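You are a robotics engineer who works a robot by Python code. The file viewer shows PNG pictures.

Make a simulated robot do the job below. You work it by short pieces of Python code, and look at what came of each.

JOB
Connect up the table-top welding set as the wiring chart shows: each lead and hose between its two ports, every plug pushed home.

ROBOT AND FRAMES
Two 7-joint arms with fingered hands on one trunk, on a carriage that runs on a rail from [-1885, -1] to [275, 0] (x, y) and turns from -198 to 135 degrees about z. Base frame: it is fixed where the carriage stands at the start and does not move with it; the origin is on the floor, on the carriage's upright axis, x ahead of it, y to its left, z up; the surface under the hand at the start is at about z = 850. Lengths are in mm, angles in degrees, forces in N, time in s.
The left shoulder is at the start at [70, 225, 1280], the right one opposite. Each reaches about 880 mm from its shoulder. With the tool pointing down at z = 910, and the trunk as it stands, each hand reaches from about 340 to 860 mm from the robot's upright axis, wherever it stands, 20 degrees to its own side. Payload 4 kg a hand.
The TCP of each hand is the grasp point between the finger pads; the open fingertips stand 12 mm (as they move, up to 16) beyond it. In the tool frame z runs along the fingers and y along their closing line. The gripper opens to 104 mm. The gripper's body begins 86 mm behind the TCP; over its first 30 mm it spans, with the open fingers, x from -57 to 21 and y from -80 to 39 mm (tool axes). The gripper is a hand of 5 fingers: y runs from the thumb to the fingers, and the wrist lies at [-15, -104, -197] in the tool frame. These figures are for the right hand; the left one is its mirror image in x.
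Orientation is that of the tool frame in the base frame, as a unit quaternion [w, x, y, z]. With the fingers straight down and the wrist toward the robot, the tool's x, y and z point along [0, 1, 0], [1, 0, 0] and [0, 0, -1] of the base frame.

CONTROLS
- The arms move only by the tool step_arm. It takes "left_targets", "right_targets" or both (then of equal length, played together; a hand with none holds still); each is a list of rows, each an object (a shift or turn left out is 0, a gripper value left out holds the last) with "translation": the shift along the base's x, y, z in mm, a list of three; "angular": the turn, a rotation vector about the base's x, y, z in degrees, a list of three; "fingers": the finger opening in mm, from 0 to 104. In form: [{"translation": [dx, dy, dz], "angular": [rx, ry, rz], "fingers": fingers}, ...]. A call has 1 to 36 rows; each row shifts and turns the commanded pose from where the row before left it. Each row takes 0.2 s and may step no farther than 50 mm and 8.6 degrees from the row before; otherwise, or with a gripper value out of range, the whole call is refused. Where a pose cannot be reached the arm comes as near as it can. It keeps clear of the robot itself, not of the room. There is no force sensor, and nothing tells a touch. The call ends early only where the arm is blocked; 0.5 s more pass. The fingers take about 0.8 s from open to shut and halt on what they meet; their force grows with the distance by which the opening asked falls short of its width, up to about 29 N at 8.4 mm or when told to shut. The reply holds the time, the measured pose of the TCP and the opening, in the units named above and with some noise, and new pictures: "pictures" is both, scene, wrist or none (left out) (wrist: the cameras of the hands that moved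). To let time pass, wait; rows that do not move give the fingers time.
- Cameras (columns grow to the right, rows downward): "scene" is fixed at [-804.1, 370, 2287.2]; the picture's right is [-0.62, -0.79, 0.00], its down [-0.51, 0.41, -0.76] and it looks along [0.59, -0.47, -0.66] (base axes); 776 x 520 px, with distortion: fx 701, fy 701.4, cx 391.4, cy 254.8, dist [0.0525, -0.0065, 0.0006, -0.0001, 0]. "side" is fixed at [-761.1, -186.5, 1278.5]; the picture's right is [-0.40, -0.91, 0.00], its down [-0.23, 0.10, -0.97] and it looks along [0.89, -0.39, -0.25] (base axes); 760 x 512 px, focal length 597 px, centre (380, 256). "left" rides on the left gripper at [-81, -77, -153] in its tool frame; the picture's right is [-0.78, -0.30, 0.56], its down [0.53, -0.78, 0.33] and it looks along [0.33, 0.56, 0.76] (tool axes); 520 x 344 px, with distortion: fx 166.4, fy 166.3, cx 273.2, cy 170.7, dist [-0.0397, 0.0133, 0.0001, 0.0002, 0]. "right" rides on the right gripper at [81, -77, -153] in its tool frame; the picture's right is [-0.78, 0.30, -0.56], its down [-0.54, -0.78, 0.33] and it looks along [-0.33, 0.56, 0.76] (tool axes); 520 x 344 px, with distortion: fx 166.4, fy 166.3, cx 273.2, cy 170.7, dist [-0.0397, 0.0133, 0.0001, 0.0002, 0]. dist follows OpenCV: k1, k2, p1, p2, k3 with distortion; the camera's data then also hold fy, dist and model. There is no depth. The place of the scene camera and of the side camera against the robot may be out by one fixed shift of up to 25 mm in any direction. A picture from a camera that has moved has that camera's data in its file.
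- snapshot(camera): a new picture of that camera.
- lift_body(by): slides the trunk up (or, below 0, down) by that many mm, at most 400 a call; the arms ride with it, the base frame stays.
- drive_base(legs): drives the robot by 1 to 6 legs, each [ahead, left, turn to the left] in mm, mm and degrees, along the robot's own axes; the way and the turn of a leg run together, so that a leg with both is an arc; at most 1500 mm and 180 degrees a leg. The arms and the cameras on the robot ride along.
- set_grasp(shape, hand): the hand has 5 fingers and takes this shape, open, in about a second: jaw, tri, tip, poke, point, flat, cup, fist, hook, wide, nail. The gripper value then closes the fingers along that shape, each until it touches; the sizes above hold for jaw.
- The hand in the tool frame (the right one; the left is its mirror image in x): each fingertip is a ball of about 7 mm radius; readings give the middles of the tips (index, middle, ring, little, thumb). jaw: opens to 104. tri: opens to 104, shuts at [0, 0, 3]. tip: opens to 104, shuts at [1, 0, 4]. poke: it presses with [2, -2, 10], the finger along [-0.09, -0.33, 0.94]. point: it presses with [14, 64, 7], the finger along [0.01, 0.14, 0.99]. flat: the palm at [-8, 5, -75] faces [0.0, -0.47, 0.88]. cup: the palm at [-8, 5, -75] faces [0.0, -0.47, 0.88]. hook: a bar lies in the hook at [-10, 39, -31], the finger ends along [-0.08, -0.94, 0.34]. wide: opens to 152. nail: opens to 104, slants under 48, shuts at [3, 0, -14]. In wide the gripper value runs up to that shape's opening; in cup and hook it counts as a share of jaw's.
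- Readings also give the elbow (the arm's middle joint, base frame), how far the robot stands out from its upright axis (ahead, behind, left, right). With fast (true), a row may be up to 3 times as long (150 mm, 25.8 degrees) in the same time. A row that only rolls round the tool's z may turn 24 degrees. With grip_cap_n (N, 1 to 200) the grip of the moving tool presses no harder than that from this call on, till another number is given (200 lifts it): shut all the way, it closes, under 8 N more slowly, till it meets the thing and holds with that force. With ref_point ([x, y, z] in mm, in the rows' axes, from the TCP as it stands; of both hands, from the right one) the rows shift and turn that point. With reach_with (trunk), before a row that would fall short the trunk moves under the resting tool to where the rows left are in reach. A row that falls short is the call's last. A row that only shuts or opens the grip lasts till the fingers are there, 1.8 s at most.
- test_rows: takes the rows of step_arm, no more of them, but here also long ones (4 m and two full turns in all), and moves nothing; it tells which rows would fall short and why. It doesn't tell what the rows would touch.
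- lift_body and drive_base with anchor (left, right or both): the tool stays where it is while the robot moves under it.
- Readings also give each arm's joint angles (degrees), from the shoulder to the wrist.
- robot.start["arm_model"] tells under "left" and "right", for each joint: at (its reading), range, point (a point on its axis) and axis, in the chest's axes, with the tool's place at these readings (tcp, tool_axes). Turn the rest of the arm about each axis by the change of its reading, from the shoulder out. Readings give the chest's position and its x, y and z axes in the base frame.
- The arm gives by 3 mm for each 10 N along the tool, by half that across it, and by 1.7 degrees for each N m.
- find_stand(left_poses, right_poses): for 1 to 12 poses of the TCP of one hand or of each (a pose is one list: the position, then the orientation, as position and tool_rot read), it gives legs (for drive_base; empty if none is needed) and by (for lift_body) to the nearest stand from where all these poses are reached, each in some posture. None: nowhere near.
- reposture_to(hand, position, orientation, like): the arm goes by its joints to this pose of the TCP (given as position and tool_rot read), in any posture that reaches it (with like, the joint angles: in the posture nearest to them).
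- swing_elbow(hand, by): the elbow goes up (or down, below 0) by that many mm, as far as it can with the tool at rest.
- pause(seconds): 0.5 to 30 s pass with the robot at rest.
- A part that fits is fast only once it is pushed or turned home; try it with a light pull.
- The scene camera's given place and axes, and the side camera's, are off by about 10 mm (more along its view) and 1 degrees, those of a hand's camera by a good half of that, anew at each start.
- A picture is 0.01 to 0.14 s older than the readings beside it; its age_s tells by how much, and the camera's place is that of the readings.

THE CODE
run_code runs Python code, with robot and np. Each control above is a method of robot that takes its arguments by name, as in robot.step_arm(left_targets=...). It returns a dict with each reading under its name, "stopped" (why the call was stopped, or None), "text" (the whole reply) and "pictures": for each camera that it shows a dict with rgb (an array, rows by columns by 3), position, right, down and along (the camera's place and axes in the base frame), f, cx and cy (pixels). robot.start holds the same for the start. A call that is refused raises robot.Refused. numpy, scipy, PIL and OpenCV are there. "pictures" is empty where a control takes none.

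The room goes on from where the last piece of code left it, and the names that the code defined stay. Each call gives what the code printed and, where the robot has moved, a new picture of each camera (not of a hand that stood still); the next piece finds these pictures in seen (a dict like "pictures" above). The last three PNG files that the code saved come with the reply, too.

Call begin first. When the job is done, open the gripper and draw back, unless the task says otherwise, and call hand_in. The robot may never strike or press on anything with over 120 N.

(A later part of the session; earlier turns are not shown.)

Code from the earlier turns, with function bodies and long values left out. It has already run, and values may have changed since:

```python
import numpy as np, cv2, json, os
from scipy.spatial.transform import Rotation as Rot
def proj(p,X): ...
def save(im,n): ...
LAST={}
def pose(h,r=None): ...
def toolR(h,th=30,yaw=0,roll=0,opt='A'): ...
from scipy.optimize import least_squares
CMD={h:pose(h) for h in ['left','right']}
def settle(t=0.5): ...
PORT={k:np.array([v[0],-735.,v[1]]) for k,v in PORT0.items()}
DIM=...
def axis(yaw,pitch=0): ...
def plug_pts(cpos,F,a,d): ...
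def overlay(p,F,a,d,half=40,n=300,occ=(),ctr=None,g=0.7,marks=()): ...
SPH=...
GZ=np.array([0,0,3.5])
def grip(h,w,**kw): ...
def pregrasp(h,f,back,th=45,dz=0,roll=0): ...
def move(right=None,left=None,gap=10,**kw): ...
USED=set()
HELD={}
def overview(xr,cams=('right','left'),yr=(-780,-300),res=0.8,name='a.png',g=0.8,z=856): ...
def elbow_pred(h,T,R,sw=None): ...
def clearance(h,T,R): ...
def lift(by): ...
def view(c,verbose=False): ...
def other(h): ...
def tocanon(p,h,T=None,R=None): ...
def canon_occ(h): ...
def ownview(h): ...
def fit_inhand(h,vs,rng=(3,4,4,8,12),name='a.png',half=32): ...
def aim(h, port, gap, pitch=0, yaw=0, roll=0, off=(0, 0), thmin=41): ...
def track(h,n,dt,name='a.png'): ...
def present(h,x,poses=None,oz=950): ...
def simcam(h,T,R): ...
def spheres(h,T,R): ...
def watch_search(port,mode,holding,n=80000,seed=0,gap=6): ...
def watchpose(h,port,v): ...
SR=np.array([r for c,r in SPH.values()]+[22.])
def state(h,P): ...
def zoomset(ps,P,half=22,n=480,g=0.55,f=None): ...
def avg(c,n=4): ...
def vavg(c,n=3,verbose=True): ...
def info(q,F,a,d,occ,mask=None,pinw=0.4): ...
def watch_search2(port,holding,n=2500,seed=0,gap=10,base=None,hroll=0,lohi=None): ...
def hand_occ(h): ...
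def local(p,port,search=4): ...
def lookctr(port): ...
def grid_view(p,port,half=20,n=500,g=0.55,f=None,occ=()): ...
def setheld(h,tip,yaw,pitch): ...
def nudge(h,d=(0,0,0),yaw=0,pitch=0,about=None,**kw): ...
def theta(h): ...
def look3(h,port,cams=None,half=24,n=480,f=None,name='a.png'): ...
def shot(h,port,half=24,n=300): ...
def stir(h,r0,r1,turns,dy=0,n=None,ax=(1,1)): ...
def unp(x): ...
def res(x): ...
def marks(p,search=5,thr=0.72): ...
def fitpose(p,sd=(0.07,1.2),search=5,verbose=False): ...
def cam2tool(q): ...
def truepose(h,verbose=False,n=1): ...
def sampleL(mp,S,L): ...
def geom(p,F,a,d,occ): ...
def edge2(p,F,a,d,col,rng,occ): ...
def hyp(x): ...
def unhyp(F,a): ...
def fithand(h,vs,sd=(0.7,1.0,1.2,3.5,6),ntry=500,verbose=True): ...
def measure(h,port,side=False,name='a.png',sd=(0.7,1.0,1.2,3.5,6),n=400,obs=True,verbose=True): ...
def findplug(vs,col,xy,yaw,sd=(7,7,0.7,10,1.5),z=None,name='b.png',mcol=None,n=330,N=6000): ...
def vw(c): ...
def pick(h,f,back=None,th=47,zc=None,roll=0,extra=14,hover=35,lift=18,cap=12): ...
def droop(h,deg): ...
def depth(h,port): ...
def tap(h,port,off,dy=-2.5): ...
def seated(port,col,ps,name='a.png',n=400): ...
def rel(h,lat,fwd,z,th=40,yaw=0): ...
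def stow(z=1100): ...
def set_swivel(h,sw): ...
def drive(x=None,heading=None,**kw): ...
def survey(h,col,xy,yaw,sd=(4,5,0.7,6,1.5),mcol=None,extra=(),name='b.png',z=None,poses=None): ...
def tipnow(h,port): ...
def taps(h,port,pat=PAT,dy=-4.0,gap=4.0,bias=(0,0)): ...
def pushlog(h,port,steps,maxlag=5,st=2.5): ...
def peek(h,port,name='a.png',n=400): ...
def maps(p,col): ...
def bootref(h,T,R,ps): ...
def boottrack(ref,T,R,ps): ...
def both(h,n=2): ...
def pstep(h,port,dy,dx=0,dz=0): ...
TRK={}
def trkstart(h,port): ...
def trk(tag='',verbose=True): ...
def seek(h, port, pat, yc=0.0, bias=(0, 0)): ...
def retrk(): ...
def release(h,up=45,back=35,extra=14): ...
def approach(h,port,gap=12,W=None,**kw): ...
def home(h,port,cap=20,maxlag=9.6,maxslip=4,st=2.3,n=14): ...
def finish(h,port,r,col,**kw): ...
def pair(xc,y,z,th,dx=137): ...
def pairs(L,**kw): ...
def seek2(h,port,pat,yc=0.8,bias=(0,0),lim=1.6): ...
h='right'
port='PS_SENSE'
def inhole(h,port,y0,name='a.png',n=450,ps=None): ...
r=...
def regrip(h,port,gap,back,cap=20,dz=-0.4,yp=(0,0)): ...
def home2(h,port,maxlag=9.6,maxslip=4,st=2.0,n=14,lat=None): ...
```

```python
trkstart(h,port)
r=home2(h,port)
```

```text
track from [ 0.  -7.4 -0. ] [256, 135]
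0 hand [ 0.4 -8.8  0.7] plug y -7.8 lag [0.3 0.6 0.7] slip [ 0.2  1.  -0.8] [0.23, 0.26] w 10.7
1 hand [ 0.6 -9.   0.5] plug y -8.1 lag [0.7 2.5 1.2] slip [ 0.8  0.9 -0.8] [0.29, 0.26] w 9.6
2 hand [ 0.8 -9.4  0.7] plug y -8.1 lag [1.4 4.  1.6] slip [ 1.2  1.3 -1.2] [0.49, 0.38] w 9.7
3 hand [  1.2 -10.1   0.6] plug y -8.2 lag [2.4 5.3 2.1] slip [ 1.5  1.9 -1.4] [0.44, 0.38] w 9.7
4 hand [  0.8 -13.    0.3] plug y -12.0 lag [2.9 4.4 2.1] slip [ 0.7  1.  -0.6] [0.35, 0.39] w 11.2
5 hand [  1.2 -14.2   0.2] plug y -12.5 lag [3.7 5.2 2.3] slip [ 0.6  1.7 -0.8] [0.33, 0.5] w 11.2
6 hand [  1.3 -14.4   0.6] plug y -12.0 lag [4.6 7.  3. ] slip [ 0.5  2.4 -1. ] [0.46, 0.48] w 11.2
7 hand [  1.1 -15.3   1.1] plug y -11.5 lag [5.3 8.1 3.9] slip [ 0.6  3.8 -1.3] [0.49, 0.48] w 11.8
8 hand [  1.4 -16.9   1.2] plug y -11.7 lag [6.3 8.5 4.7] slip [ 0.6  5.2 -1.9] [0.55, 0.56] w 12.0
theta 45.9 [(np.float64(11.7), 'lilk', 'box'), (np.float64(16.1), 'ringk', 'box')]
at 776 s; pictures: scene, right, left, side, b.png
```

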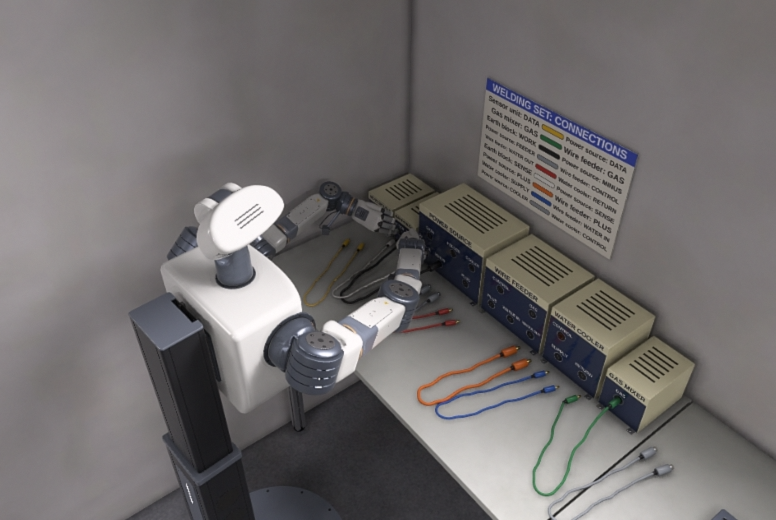

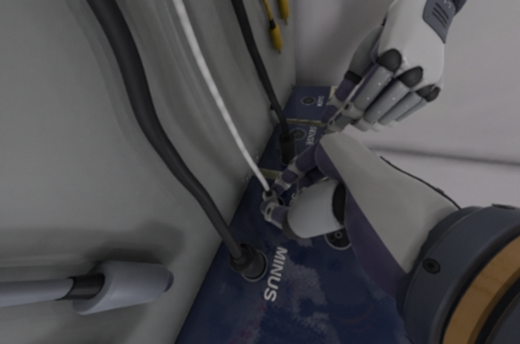

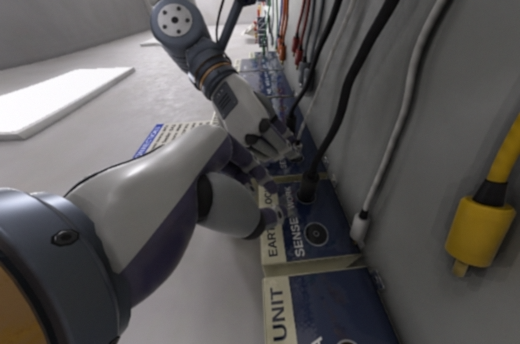

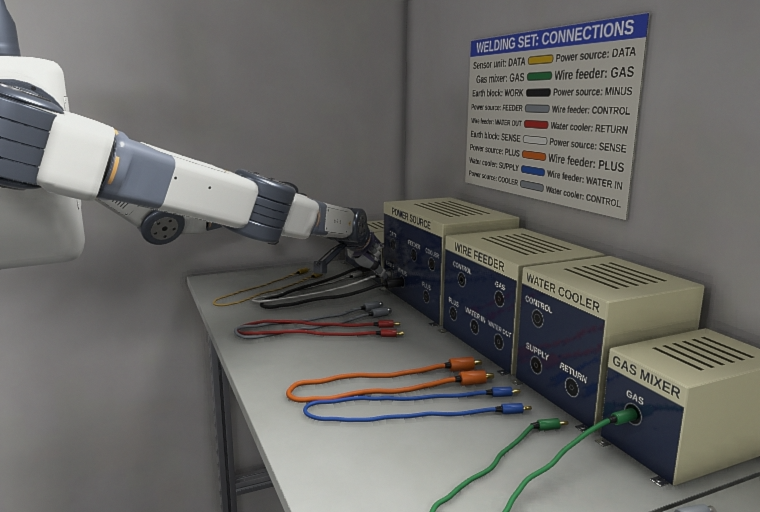

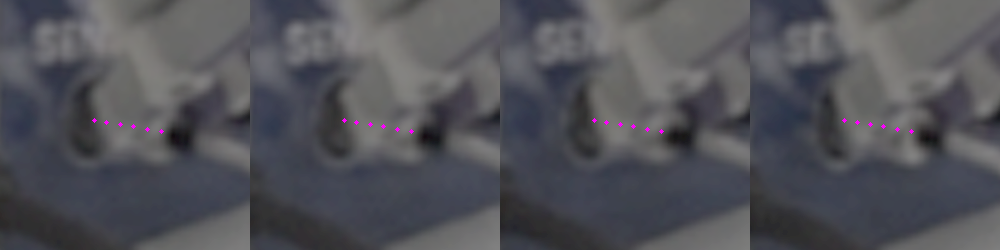

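```python
def finish(h,port,r,col,**kw):
    nudge(h,r['lag']*[0.9,1,0.9]-[0,0.7,0],margin=-14); release(h,**kw); USED.add(port)
    ps=[fitpose(avg(c,4))[0] for c in (other(h),h)]
    return seated(port,col,ps)
finish(h,port,r,'white')
```

```text
PS_SENSE white gap 2.0 yaw,pitch [ 0.1 -1.1]
at 782 s; pictures: scene, right, left, side, a.png
```

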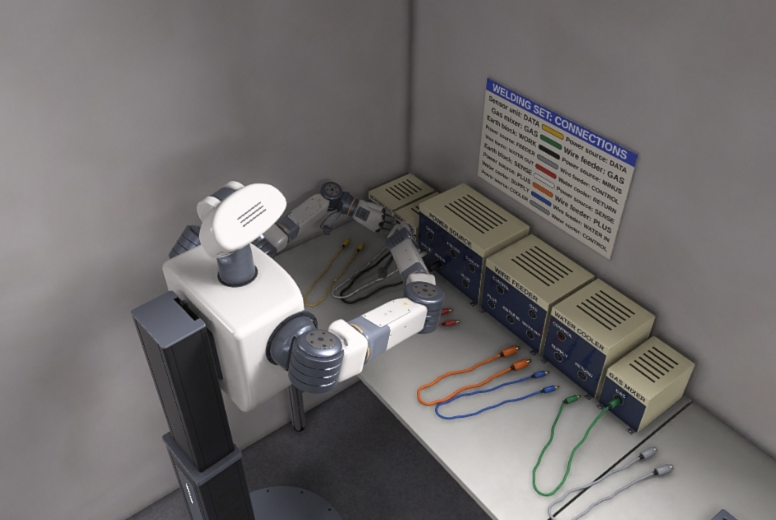

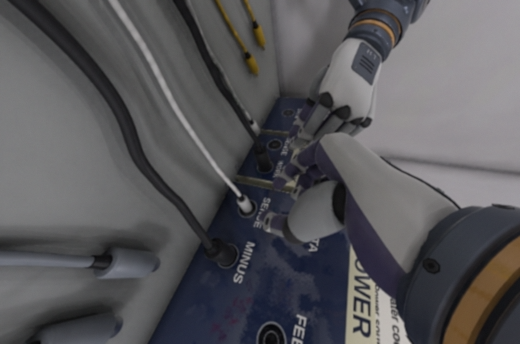

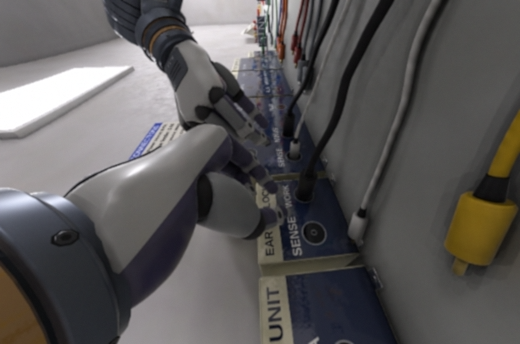

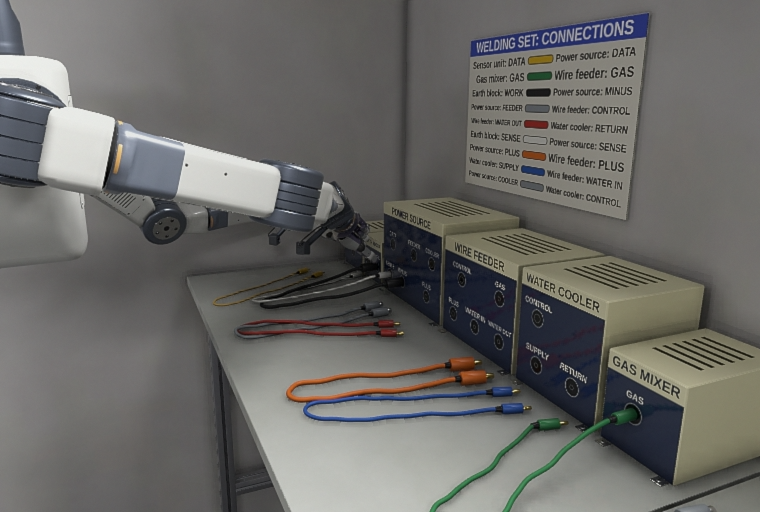

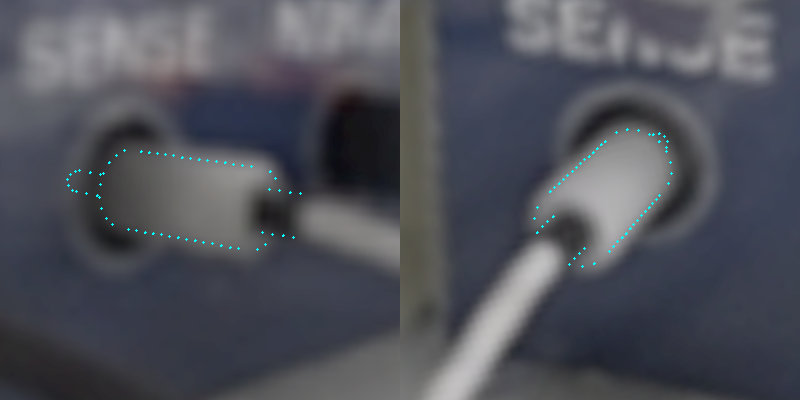

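```python
port='EB_SENSE'; h='left'
Tw,Rw=watchpose(h,port,[128,48,52,55,-10,14]); move(right=(Tw,Rw),left=(np.array([605,-690,935.]),toolR('left',45)),quiet=True,step=15); grip('right',14); settle()
overview((520,720),cams=('right','left'),yr=(-770,-600),res=0.4)
```

```text
at 784 s; pictures: scene, right, left, side, a.png
```

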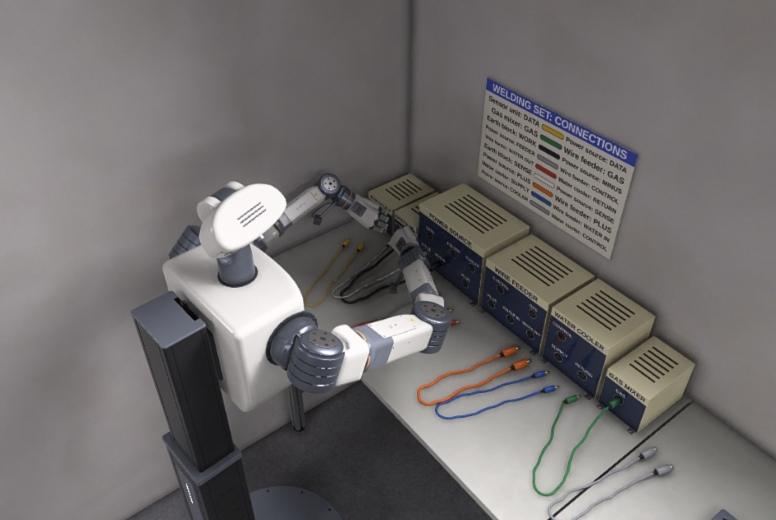

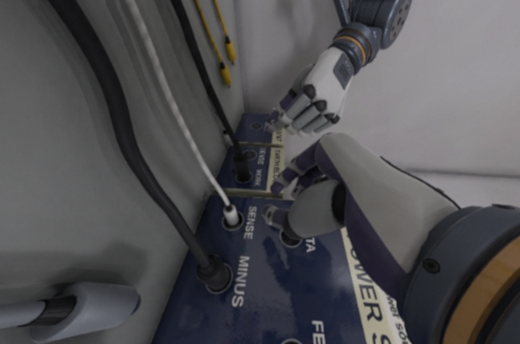

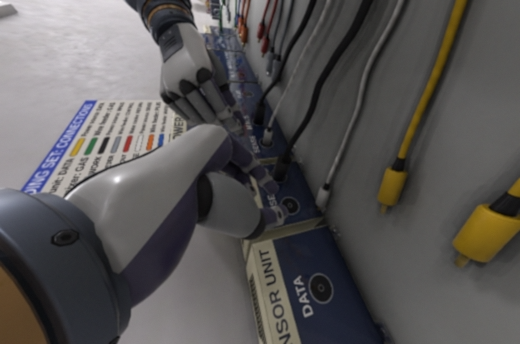

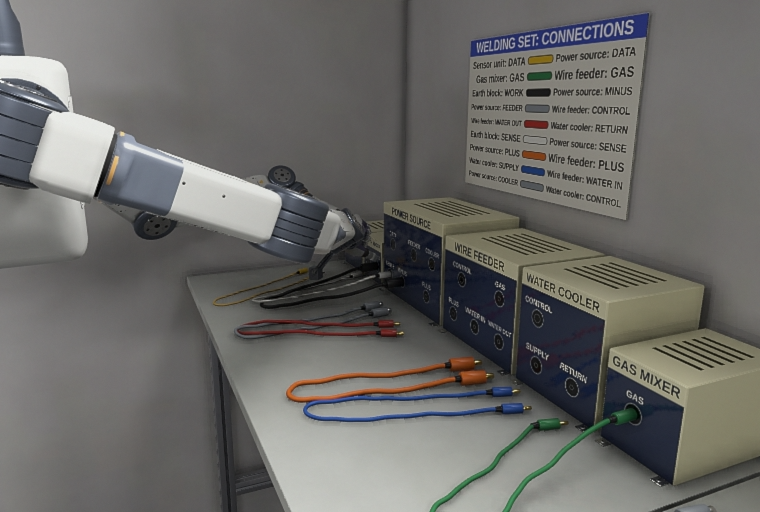

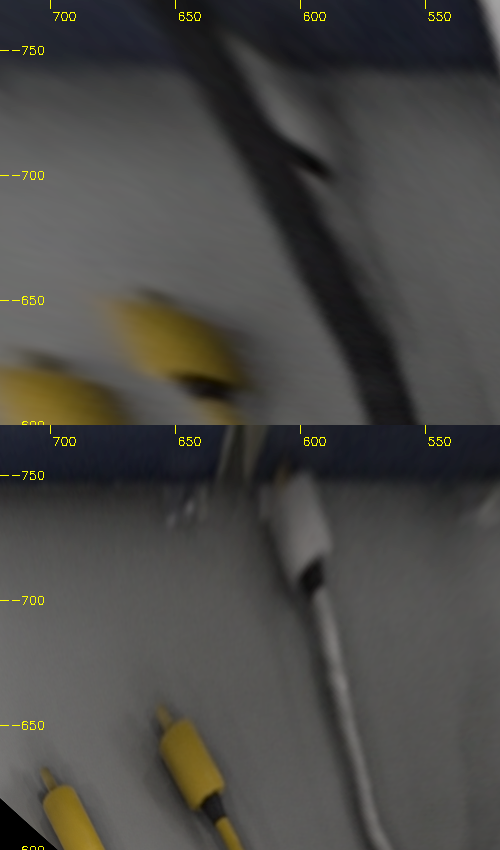

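```python
fL=survey('left','white',(605,-738),14,sd=(3,3,0.8,5,2),poses=[((-15,-10,75),35,12),((0,-15,42),45,5)])
T,R=pregrasp('left',fL,17,47,0,0); print(T,clearance('left',T,R)[:3])
```

```text
white F [ 605.4 -734.5  859.1] yp [15.3 -1.4] n [52, 46] score 48
[ 600.3 -715.6  859.9] [(np.float64(19.0), 'lilk', 'box'), (np.float64(22.0), 'ringk', 'box'), (np.float64(22.7), 'idxk', 'table')]
at 787 s; pictures: scene, left, side, b.png
```

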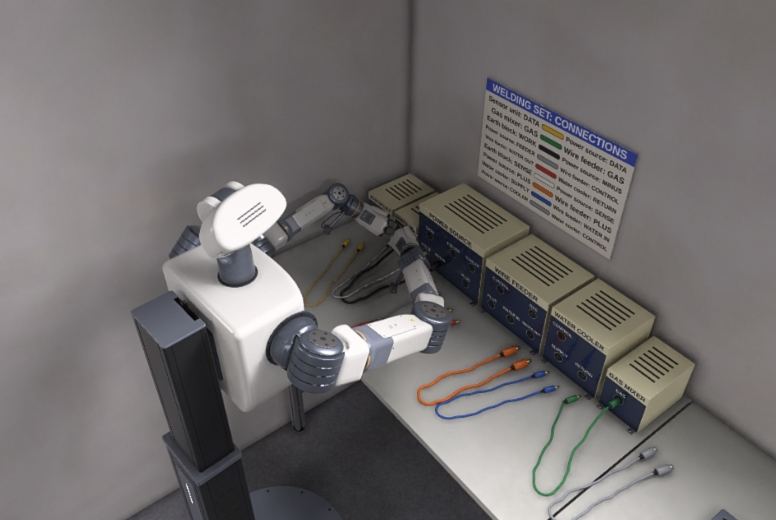

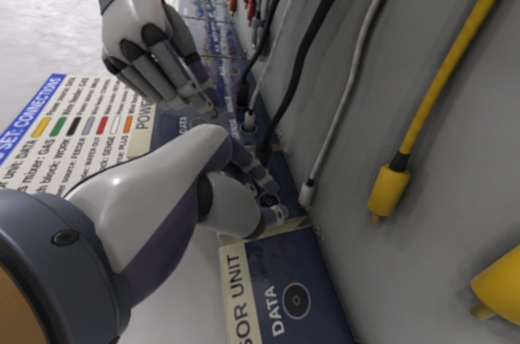

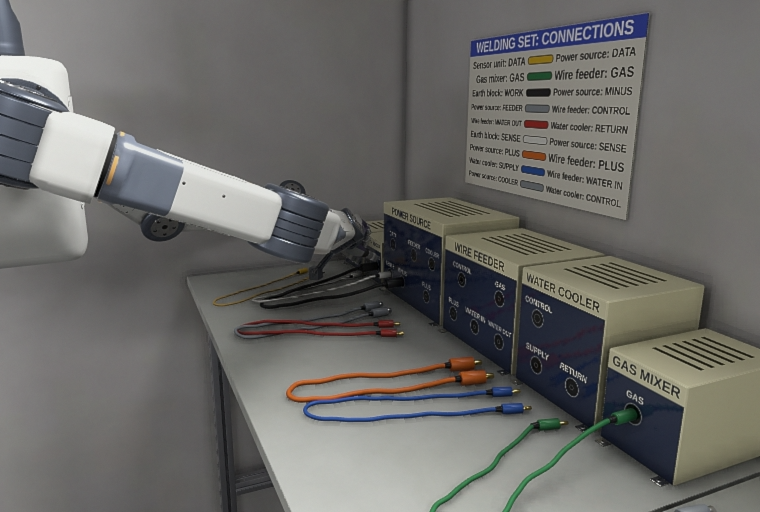

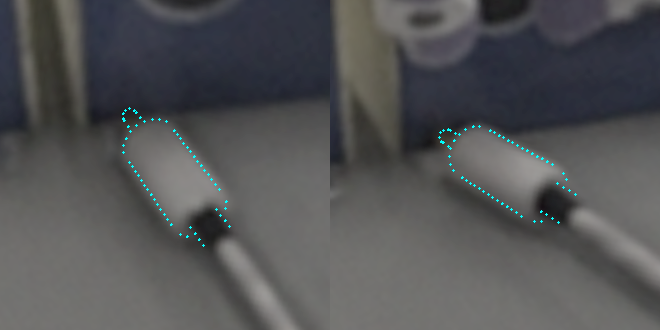

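```python
def reyaw(f,back,yw):
    G=f['F']-axis(f['yp'][0])*back; f2=dict(f); f2['a']=axis(yw); f2['F']=G+axis(yw)*back; f2['yp']=np.array([yw,0.]); return f2
pick('left',reyaw(fL,16,9),back=16,cap=12,lift=0,th=47,zc=858.1,extra=12)
move(left=[(CMD[h][0]+[0,6,5],None),(CMD[h][0]+[0,14,22],None)],step=8,quiet=True); settle(); print(LAST['left_width'])
approach(h,port,9,W=[125,44,50,55,-10,14])
f=measure(h,port,sd=(0.7,1.2,1.2,3.5,5))
save(grid_view(fitpose(avg('right',6))[0],port,32,600,g=0.7)[0],'b.png')
```

```text
left pick err [ 0.1  0.  -0. ] w 9.8 [-1.7, 13.1, 3.5] [-0.1, -11.1, 3.0]
9.7
left prior [-1.  -1.5 16.   0.  -1.9] fit [-2.  -2.7 15.1  1.2  0.5] n [22, 25]
tip-port [ 0.7  8.9 -1.5] yaw,pitch [1.4 2.1] theta 46.6 marks [9, 5] w 9.7
at 796 s; pictures: scene, right, left, side, a.png, b.png
```

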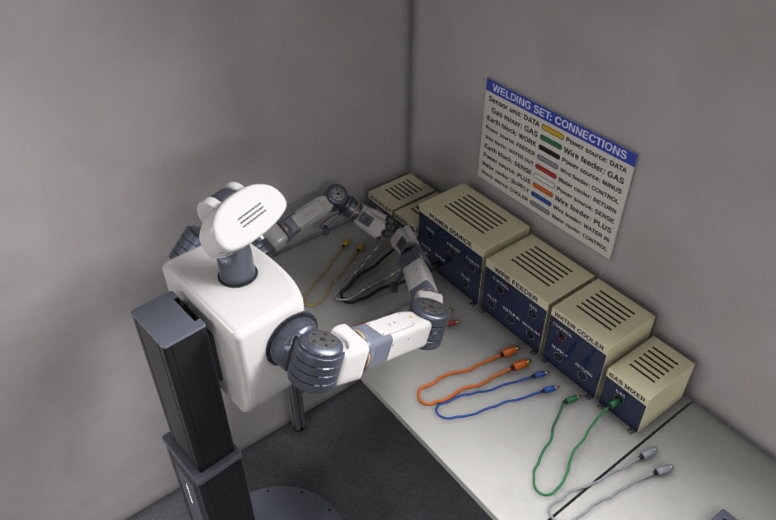

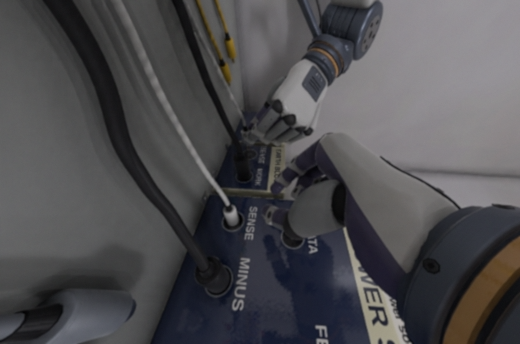

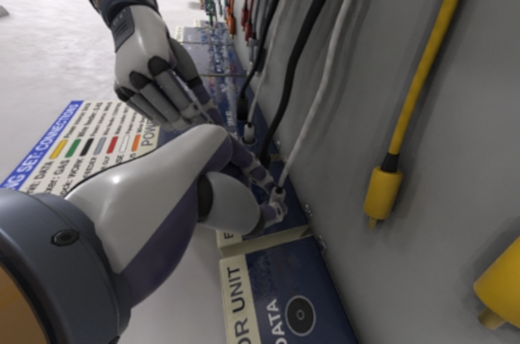

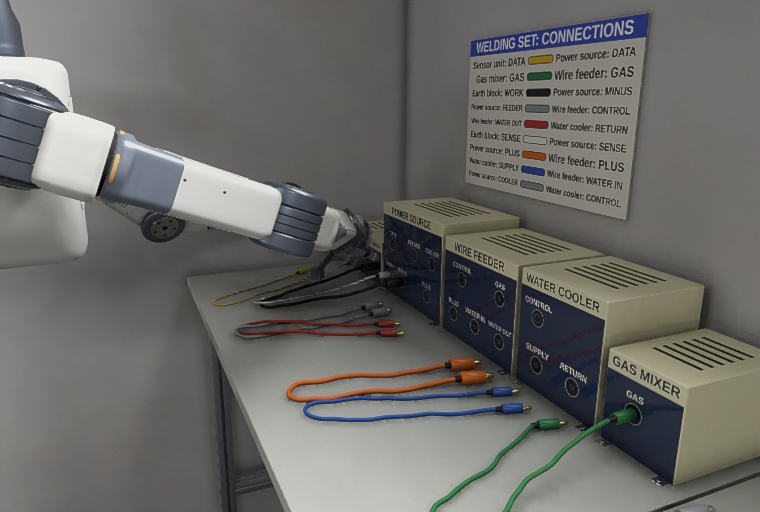

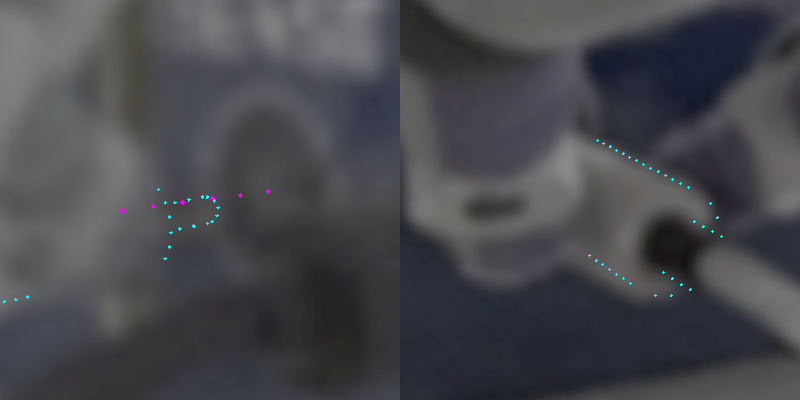

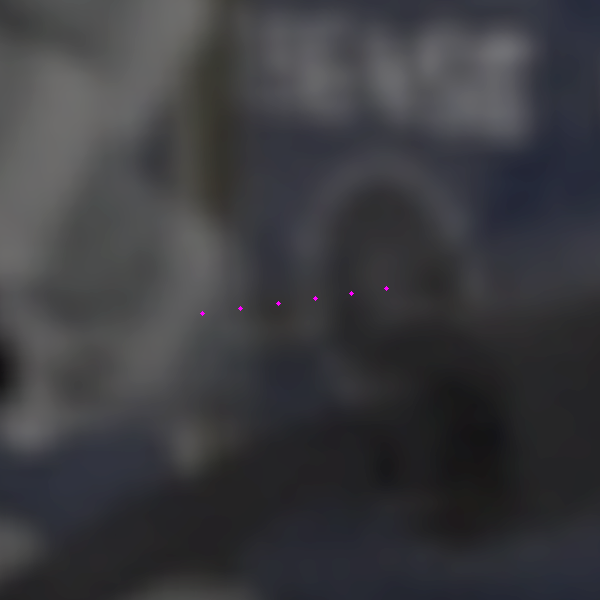

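```python
nudge(h,(-0.5,-2.5,1.6),margin=-10)
trkstart(h,port)
ok=seek2(h,port,[(0,0),(1.8,0),(-1.8,0)],bias=(0.3,0.0)); print(ok)
save(grid_view(TRK['ps'][1],port,32,600,g=0.7)[0],'b.png')
if ok: x,pc=inhole(h,port,trk()['y'])
```

```text
track from [-0.1  6.5  0.2] [361, 136]
(0, 0) blocked at [-0.  -0.7  0.4] ['1.2/1.4', '0.8/2.2'] slip [ 1.   1.5 -1.5] [0.54, 0.38] w 10.8
(1.8, 0) blocked at [1.5 0.4 0. ] ['1.7/1.6'] slip [ 0.8  1.2 -1.3] [0.52, 0.45] w 9.8
(-1.8, 0) blocked at [-0.9 -1.  -0.2] ['0.6/0.2', '0.6/1.3', '0.6/2.5'] slip [ 0.   1.6 -3.7] [0.97, 0.57] w 9.9
slipping
False
at 810 s; pictures: scene, left, side, b.png
```

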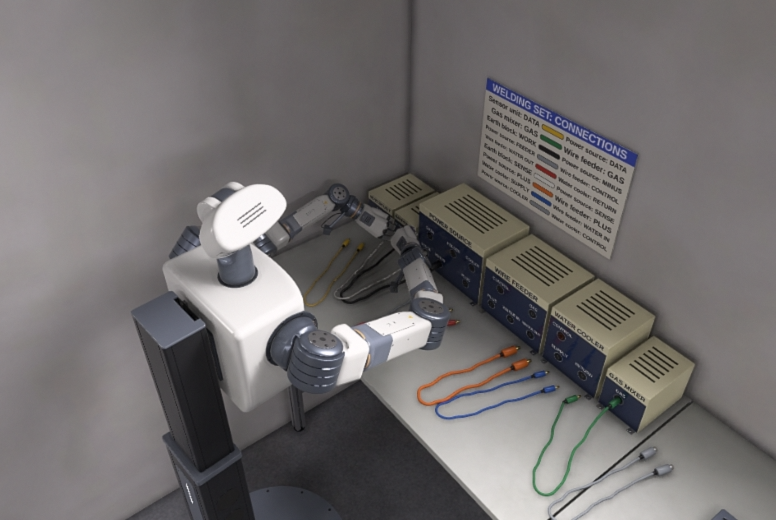

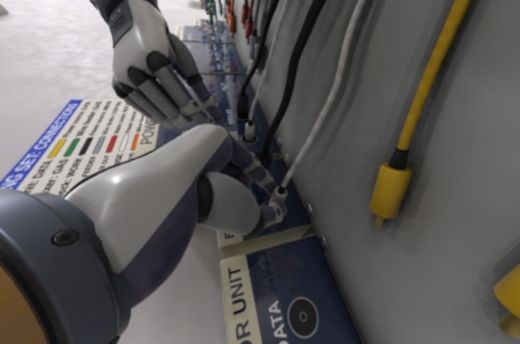

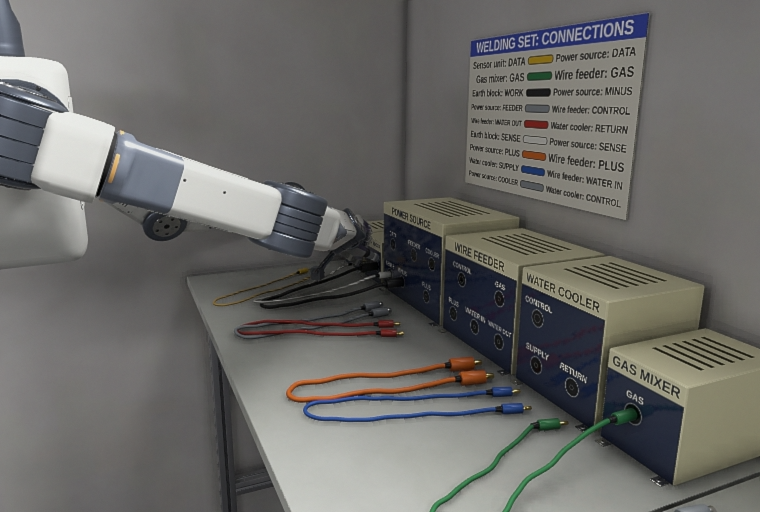

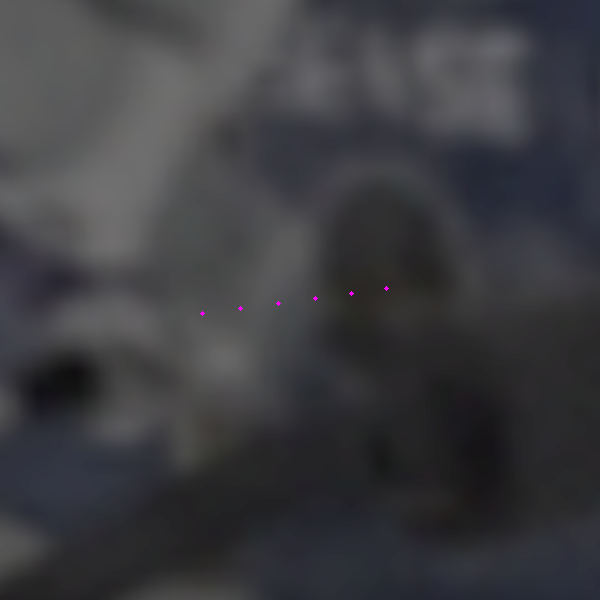

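```python
def chroma(p,port,half=20,n=500,gain=9,off=0):
    q=dict(p); im=p['rgb'].astype(np.float32); y=(im[...,0]+im[...,1])/2-im[...,2]
    q['rgb']=np.clip(np.dstack([y*gain+128+off]*3),0,255).astype(np.uint8)
    return grid_view(q,port,half,n,g=1.0)[0]
f=measure(h,port,sd=(0.7,2,1.5,3.5,7))
p=fitpose(avg('right',12))[0]; print(p['rgb'].dtype)
save(np.hstack([chroma(p,port),grid_view(p,port,20,500,g=0.55)[0]]),'b.png')
print(LAST['left_fingertips'])
```

```text
left prior [-0.9 -2.7 15.1  1.2  0.5] fit [-1.4 -3.7 14.5  0.1  5.5] n [23, 25]
tip-port [-0.8  5.6  0.9] yaw,pitch [0.4 7. ] theta 46.6 marks [8, 5] w 10.2
uint8
[[-1.8, 13.0, 4.6], [9.4, -2.4, -58.2], [24.4, -3.8, -65.1], [36.7, -5.8, -70.2], [0.2, -12.0, 2.3]]
at 810 s; pictures: a.png, b.png
```

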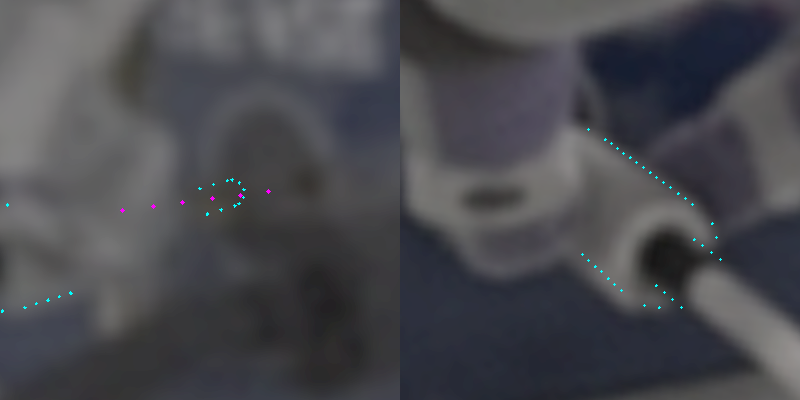

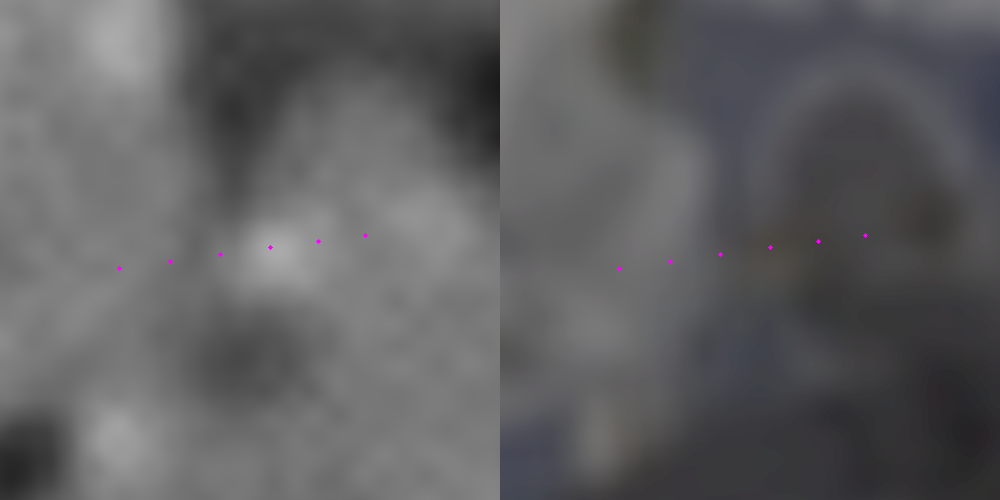

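```python
def seek3(h,port,pat,yc=0.8,bias=(0,0),lim=1.5,thmin=41):
    for i,off in enumerate(pat):
        f=measure(h,port,sd=(0.4,1.2,1.0,1.5,4),verbose=False,name=None)
        dp=-min(f['yp'][1],theta(h)-thmin)
        if abs(f['yp'][1])>3.5 and abs(dp)>1.5:
            nudge(h,(0,0,0),pitch=dp,margin=-14); f=measure(h,port,sd=(0.4,1.2,1.0,1.5,4),verbose=False,name=None)
        g=HELD[h]; ft=np.array(LAST[h+'_fingertips']); R0=toolR(h,45); low=unhyp(R0@g['F'],R0@g['a'])[1]-(R0@(ft[0]+ft[4])/2)[2]
        print('   plug below pinch %.1f'%-low)
        if low<-3.0: print('grip too low'); return False
        trkstart(h,port)
        if seek2(h,port,[off],yc=yc,bias=bias,lim=lim): return True
    return False
ok=seek3(h,port,[(0,0),(1.5,0),(-1.5,0)],bias=(0.0,0.0)); print(ok)
p=fitpose(avg('right',8))[0]
save(np.hstack([chroma(p,port),grid_view(p,port,20,500,g=0.55)[0]]),'b.png')
if ok: x,pc=inhole(h,port,trk()['y'])
```

```text
tip-port [-0.4  5.9  1.2] yaw,pitch [0.6 7.4] theta 46.6 marks [8, 5] w 10.2
tip-port [0.6 6.  1.8] yaw,pitch [0.5 0.9] theta 41.3 marks [8, 8] w 9.7
   plug below pinch 0.2
track from [0.6 6.  1.8] [378, 154]
(0, 0) blocked at [-0.2 -0.  -0.4] ['1.2/1.4', '1.5/2.9'] slip [ 0.5  1.5 -0. ] [0.2, 0.36] w 11.4
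tip-port [-0.6  5.5 -0.2] yaw,pitch [0.3 2.9] theta 41.2 marks [8, 7] w 10.1
   plug below pinch 0.2
track from [-0.6  5.5 -0.2] [377, 156]
(1.5, 0) blocked at [ 1.9 -0.8 -0.1] ['0.7/0.9', '0.2/1.6'] slip [-0.6  1.  -1.4] [0.3, 0.25] w 9.4
tip-port [1.7 5.1 0.5] yaw,pitch [0.4 4.8] theta 41.1 marks [8, 7] w 9.8
   plug below pinch 0.7
track from [1.7 5.1 0.5] [397, 161]
(-1.5, 0) IN at [-1.2 -3.5 -0.5] ['-0.2/0.0', '-1.4/-0.0', '-2.3/0.3', '-2.8/1.0', '-3.2/1.8'] slip [-0.3  0.2 -4.1] [0.68, 0.66]
True
 hand [-1.2 -3.5 -0.5] plug y -3.2 lag [ 0.3  1.8 -0.6] slip [-0.3  0.2 -4.2] [0.68, 0.67] w 9.7
gap 10.4 yaw 2.5 pitch 9.3 pinch rel port [-1.4 24.4 -2.2] pinch back 14.0 pinch-axis [-0.3  0.3  1.8]
at 827 s; pictures: scene, left, side, b.png, a.png
```

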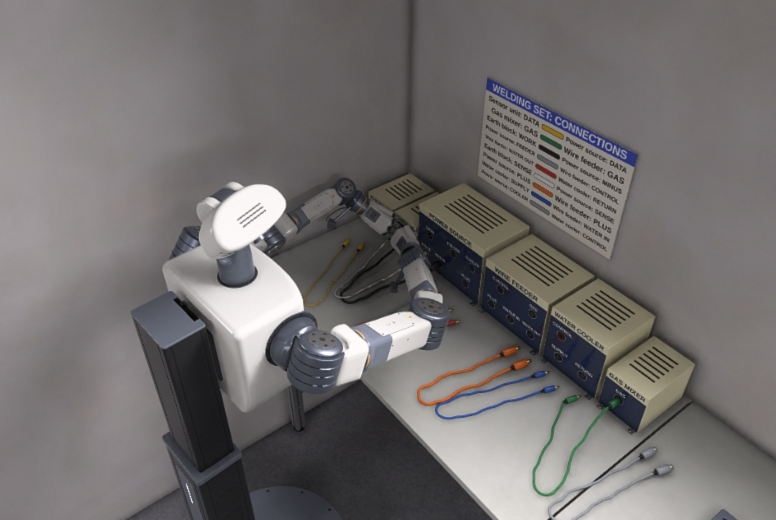

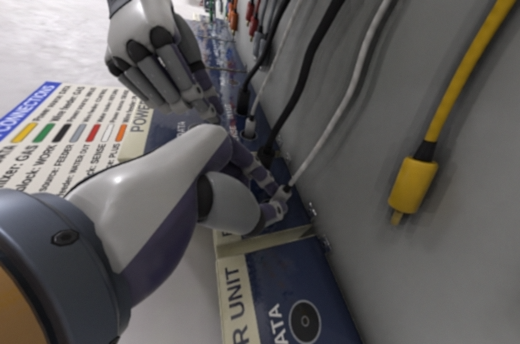

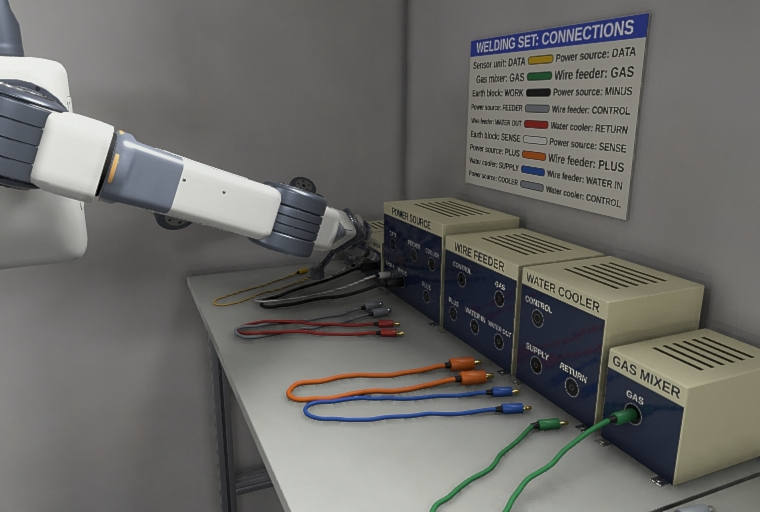

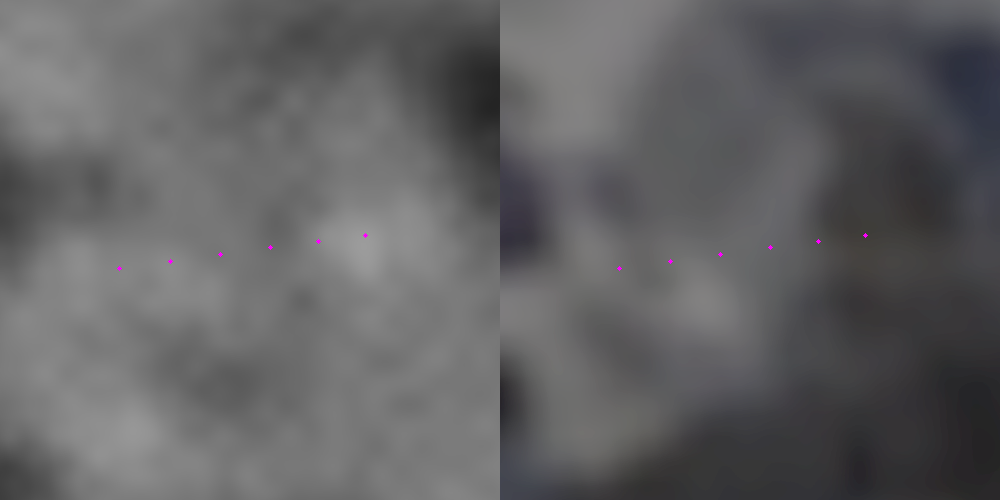

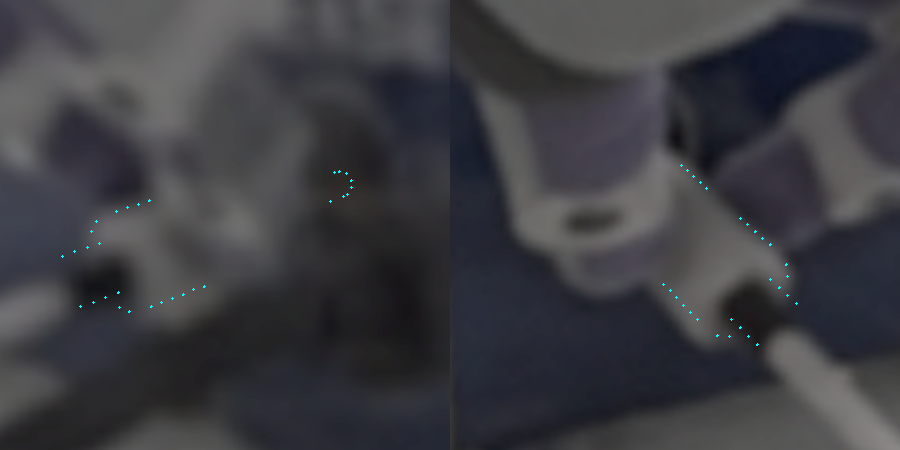

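```python
def level(h,port,y,name='a.png',tol=2.5,n=3):
    for k in range(n):
        x,pc=inhole(h,port,y,name=name); L=pc[1]
        if abs(x[1])<tol and abs(x[2])<tol: break
        d=np.array([L*np.tan(np.radians(x[1])),0,L*np.tan(np.radians(x[2]))])*0.85
        nudge(h,np.clip(d,-3,3),margin=-14); y=x[0]-HELD[h]['d'][3]
    return x,pc
x,pc=level(h,port,-3.2)
r=trk()
```

```text
gap 10.4 yaw 2.4 pitch 9.2 pinch rel port [-1.4 24.4 -2.2] pinch back 14.0 pinch-axis [-0.4  0.3  1.7]
gap 10.4 yaw 1.9 pitch 5.5 pinch rel port [-1.3 23.8 -0.2] pinch back 13.3 pinch-axis [-0.6  0.2  2.1]
gap 9.3 yaw -5.6 pitch 14.6 pinch rel port [ 0.6 23.6  5.6] pinch back 12.1 pinch-axis [-1.5  3.  11. ]
 hand [-1.2 -4.7  7.4] plug y -6.1 lag [ 0.7  0.6 -0.5] slip [ 5.  -1.4  2.1] [1.88, 1.14] w 0.1
Traceback (most recent call last):
  File "code132", line 9, in <module>
    r=trk()
  File "code90", line 10, in trk
    if LAST[h+'_width']<4: raise RuntimeError('plug lost')
                           ^^^^^^^^^^^^^^^^^^^^^^^^^^^^^^^
RuntimeError: plug lost
at 831 s; pictures: scene, left, side, a.png
```

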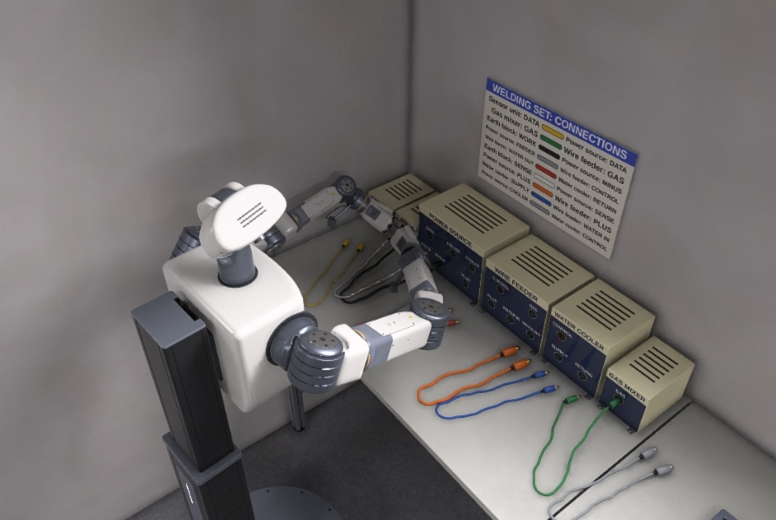

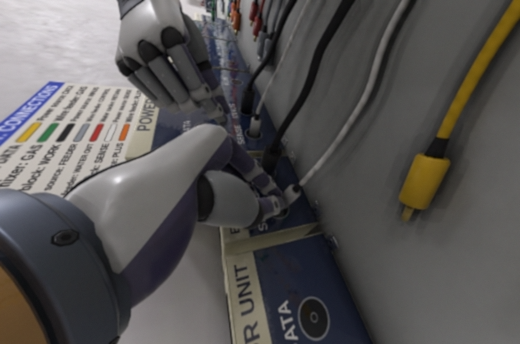

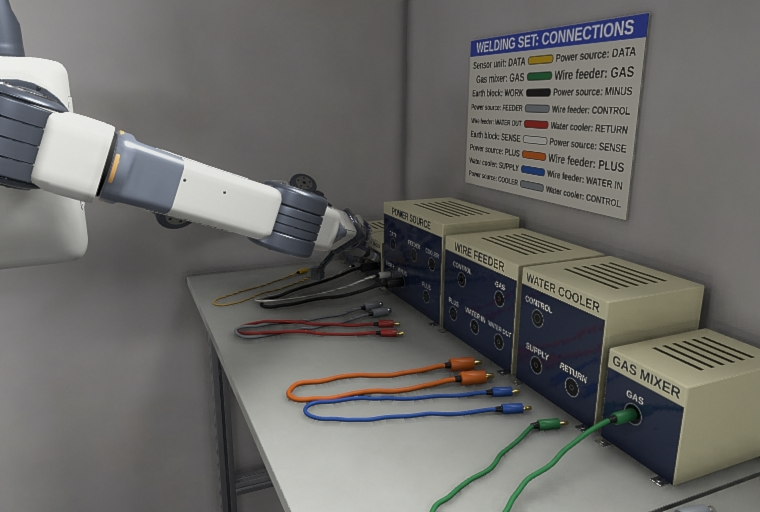

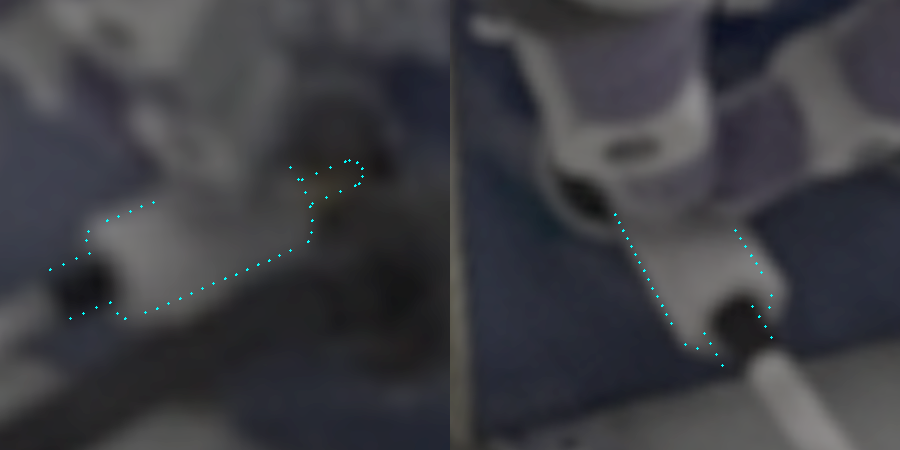

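```python
T,R=CMD[h]; move(left=(T+[0,2,4],R),quiet=True,margin=-14,step=5); grip(h,26); settle()
T,R=CMD[h]; move(left=(T+[0,4,2],toolR(h,53,-3)),quiet=True,margin=-14,step=5); settle()
x,pc=inhole(h,port,-3.7); print(clearance(h,*pose(h))[:3])
```

```text
gap 10.0 yaw -1.4 pitch 16.5 pinch rel port [-0.8 25.6 13.4] pinch back 10.7 pinch-axis [-1.2  5.7 19.3]
[(np.float64(32.2), 'lilk', 'box'), (np.float64(33.2), 'ringk', 'box'), (np.float64(35.3), 'wrist', 'wall')]
at 834 s; pictures: scene, left, side, a.png
```

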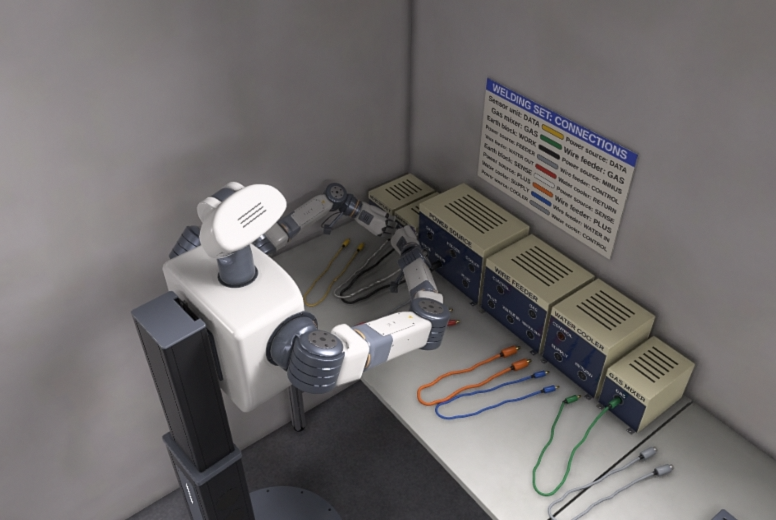

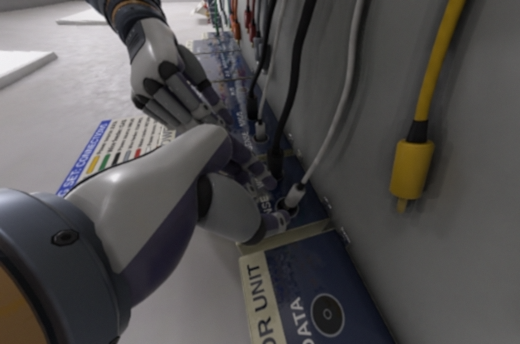

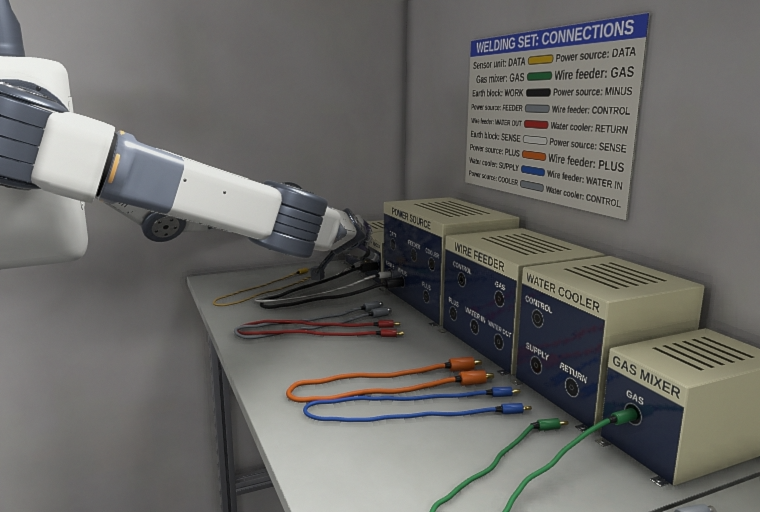

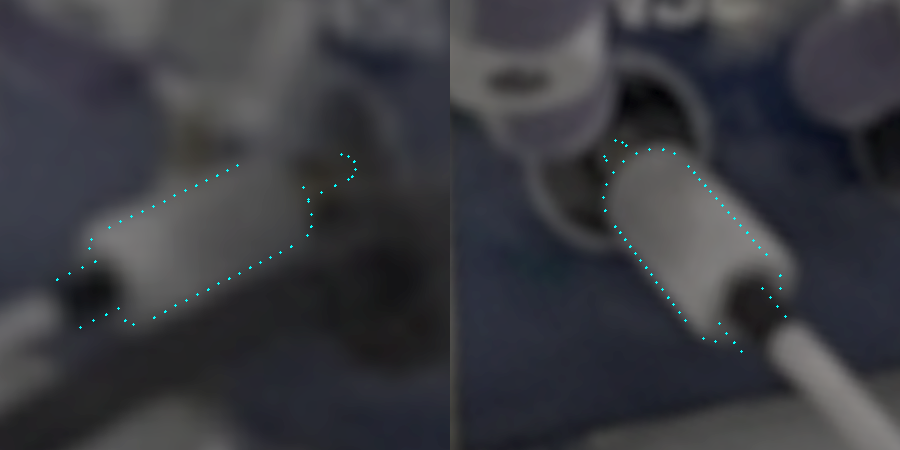

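```python
T,R=CMD[h]; move(left=(T,toolR(h,56,0)),quiet=True,margin=-14,step=5); settle()
HELD[h]['d']=DIM['white']
def regrip(h,port,gap,back,cap=20,dz=-0.4,yp=(0,0),extra=8):
    g=HELD[h]; d=g['d']; grip(h,2*d[0]+extra,grip_cap_n=cap); settle()
    R=CMD[h][1]; a=axis(*yp); want=PORT[port]-a*(gap+back)+[0,0,dz]
    for k in range(4):
        T,Rm,q=truepose(h,n=2); pc=T+Rm@GZ; e=want-pc
        if abs(e[0])<0.8 and abs(e[2])<0.5 and abs(e[1])<1.2: break
        if k==3: break
        move(**{h:(CMD[h][0]+e*(1 if k==0 else 0.85),R)},quiet=True,test=False,margin=-14,step=6); settle()
    grip(h,0,grip_cap_n=cap); settle(); T,Rm,q=truepose(h,n=2)
    g['F']=Rm.T@(PORT[port]-a*gap-T); g['a']=Rm.T@a
    print('regrip err',np.round(e,1),'w',LAST[h+'_width'],LAST[h+'_fingertips'][0],LAST[h+'_fingertips'][4])
regrip(h,port,10,16.5,cap=13,dz=-0.9,yp=(0,16.5),extra=13)
x,pc=inhole(h,port,-3,name='b.png')
def pivot(h,port,yaw=0,pitch=0,push=0):
    T,R,q=truepose(h); nudge(h,(0,-push,0),yaw=yaw,pitch=pitch,about=R.T@(PORT[port]-T),margin=-14,ast=3)
pivot(h,port,pitch=-7,push=0.7)
x,pc=inhole(h,port,-3)
```

```text
regrip err [ 0.1  0.6 -0.4] w 11.9 [-2.5, 12.7, 4.5] [-1.0, -10.7, 1.4]
gap 10.4 yaw -9.1 pitch 6.6 pinch rel port [-0.9 26.2 -9.3] pinch back 16.3 pinch-axis [-5.1  0.1 -6.3]
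gap 11.2 yaw 0.2 pitch 8.6 pinch rel port [-0.6 27.3 -7. ] pinch back 16.8 pinch-axis [-0.5 -0.4 -2.8]
at 841 s; pictures: scene, left, side, b.png, a.png
```

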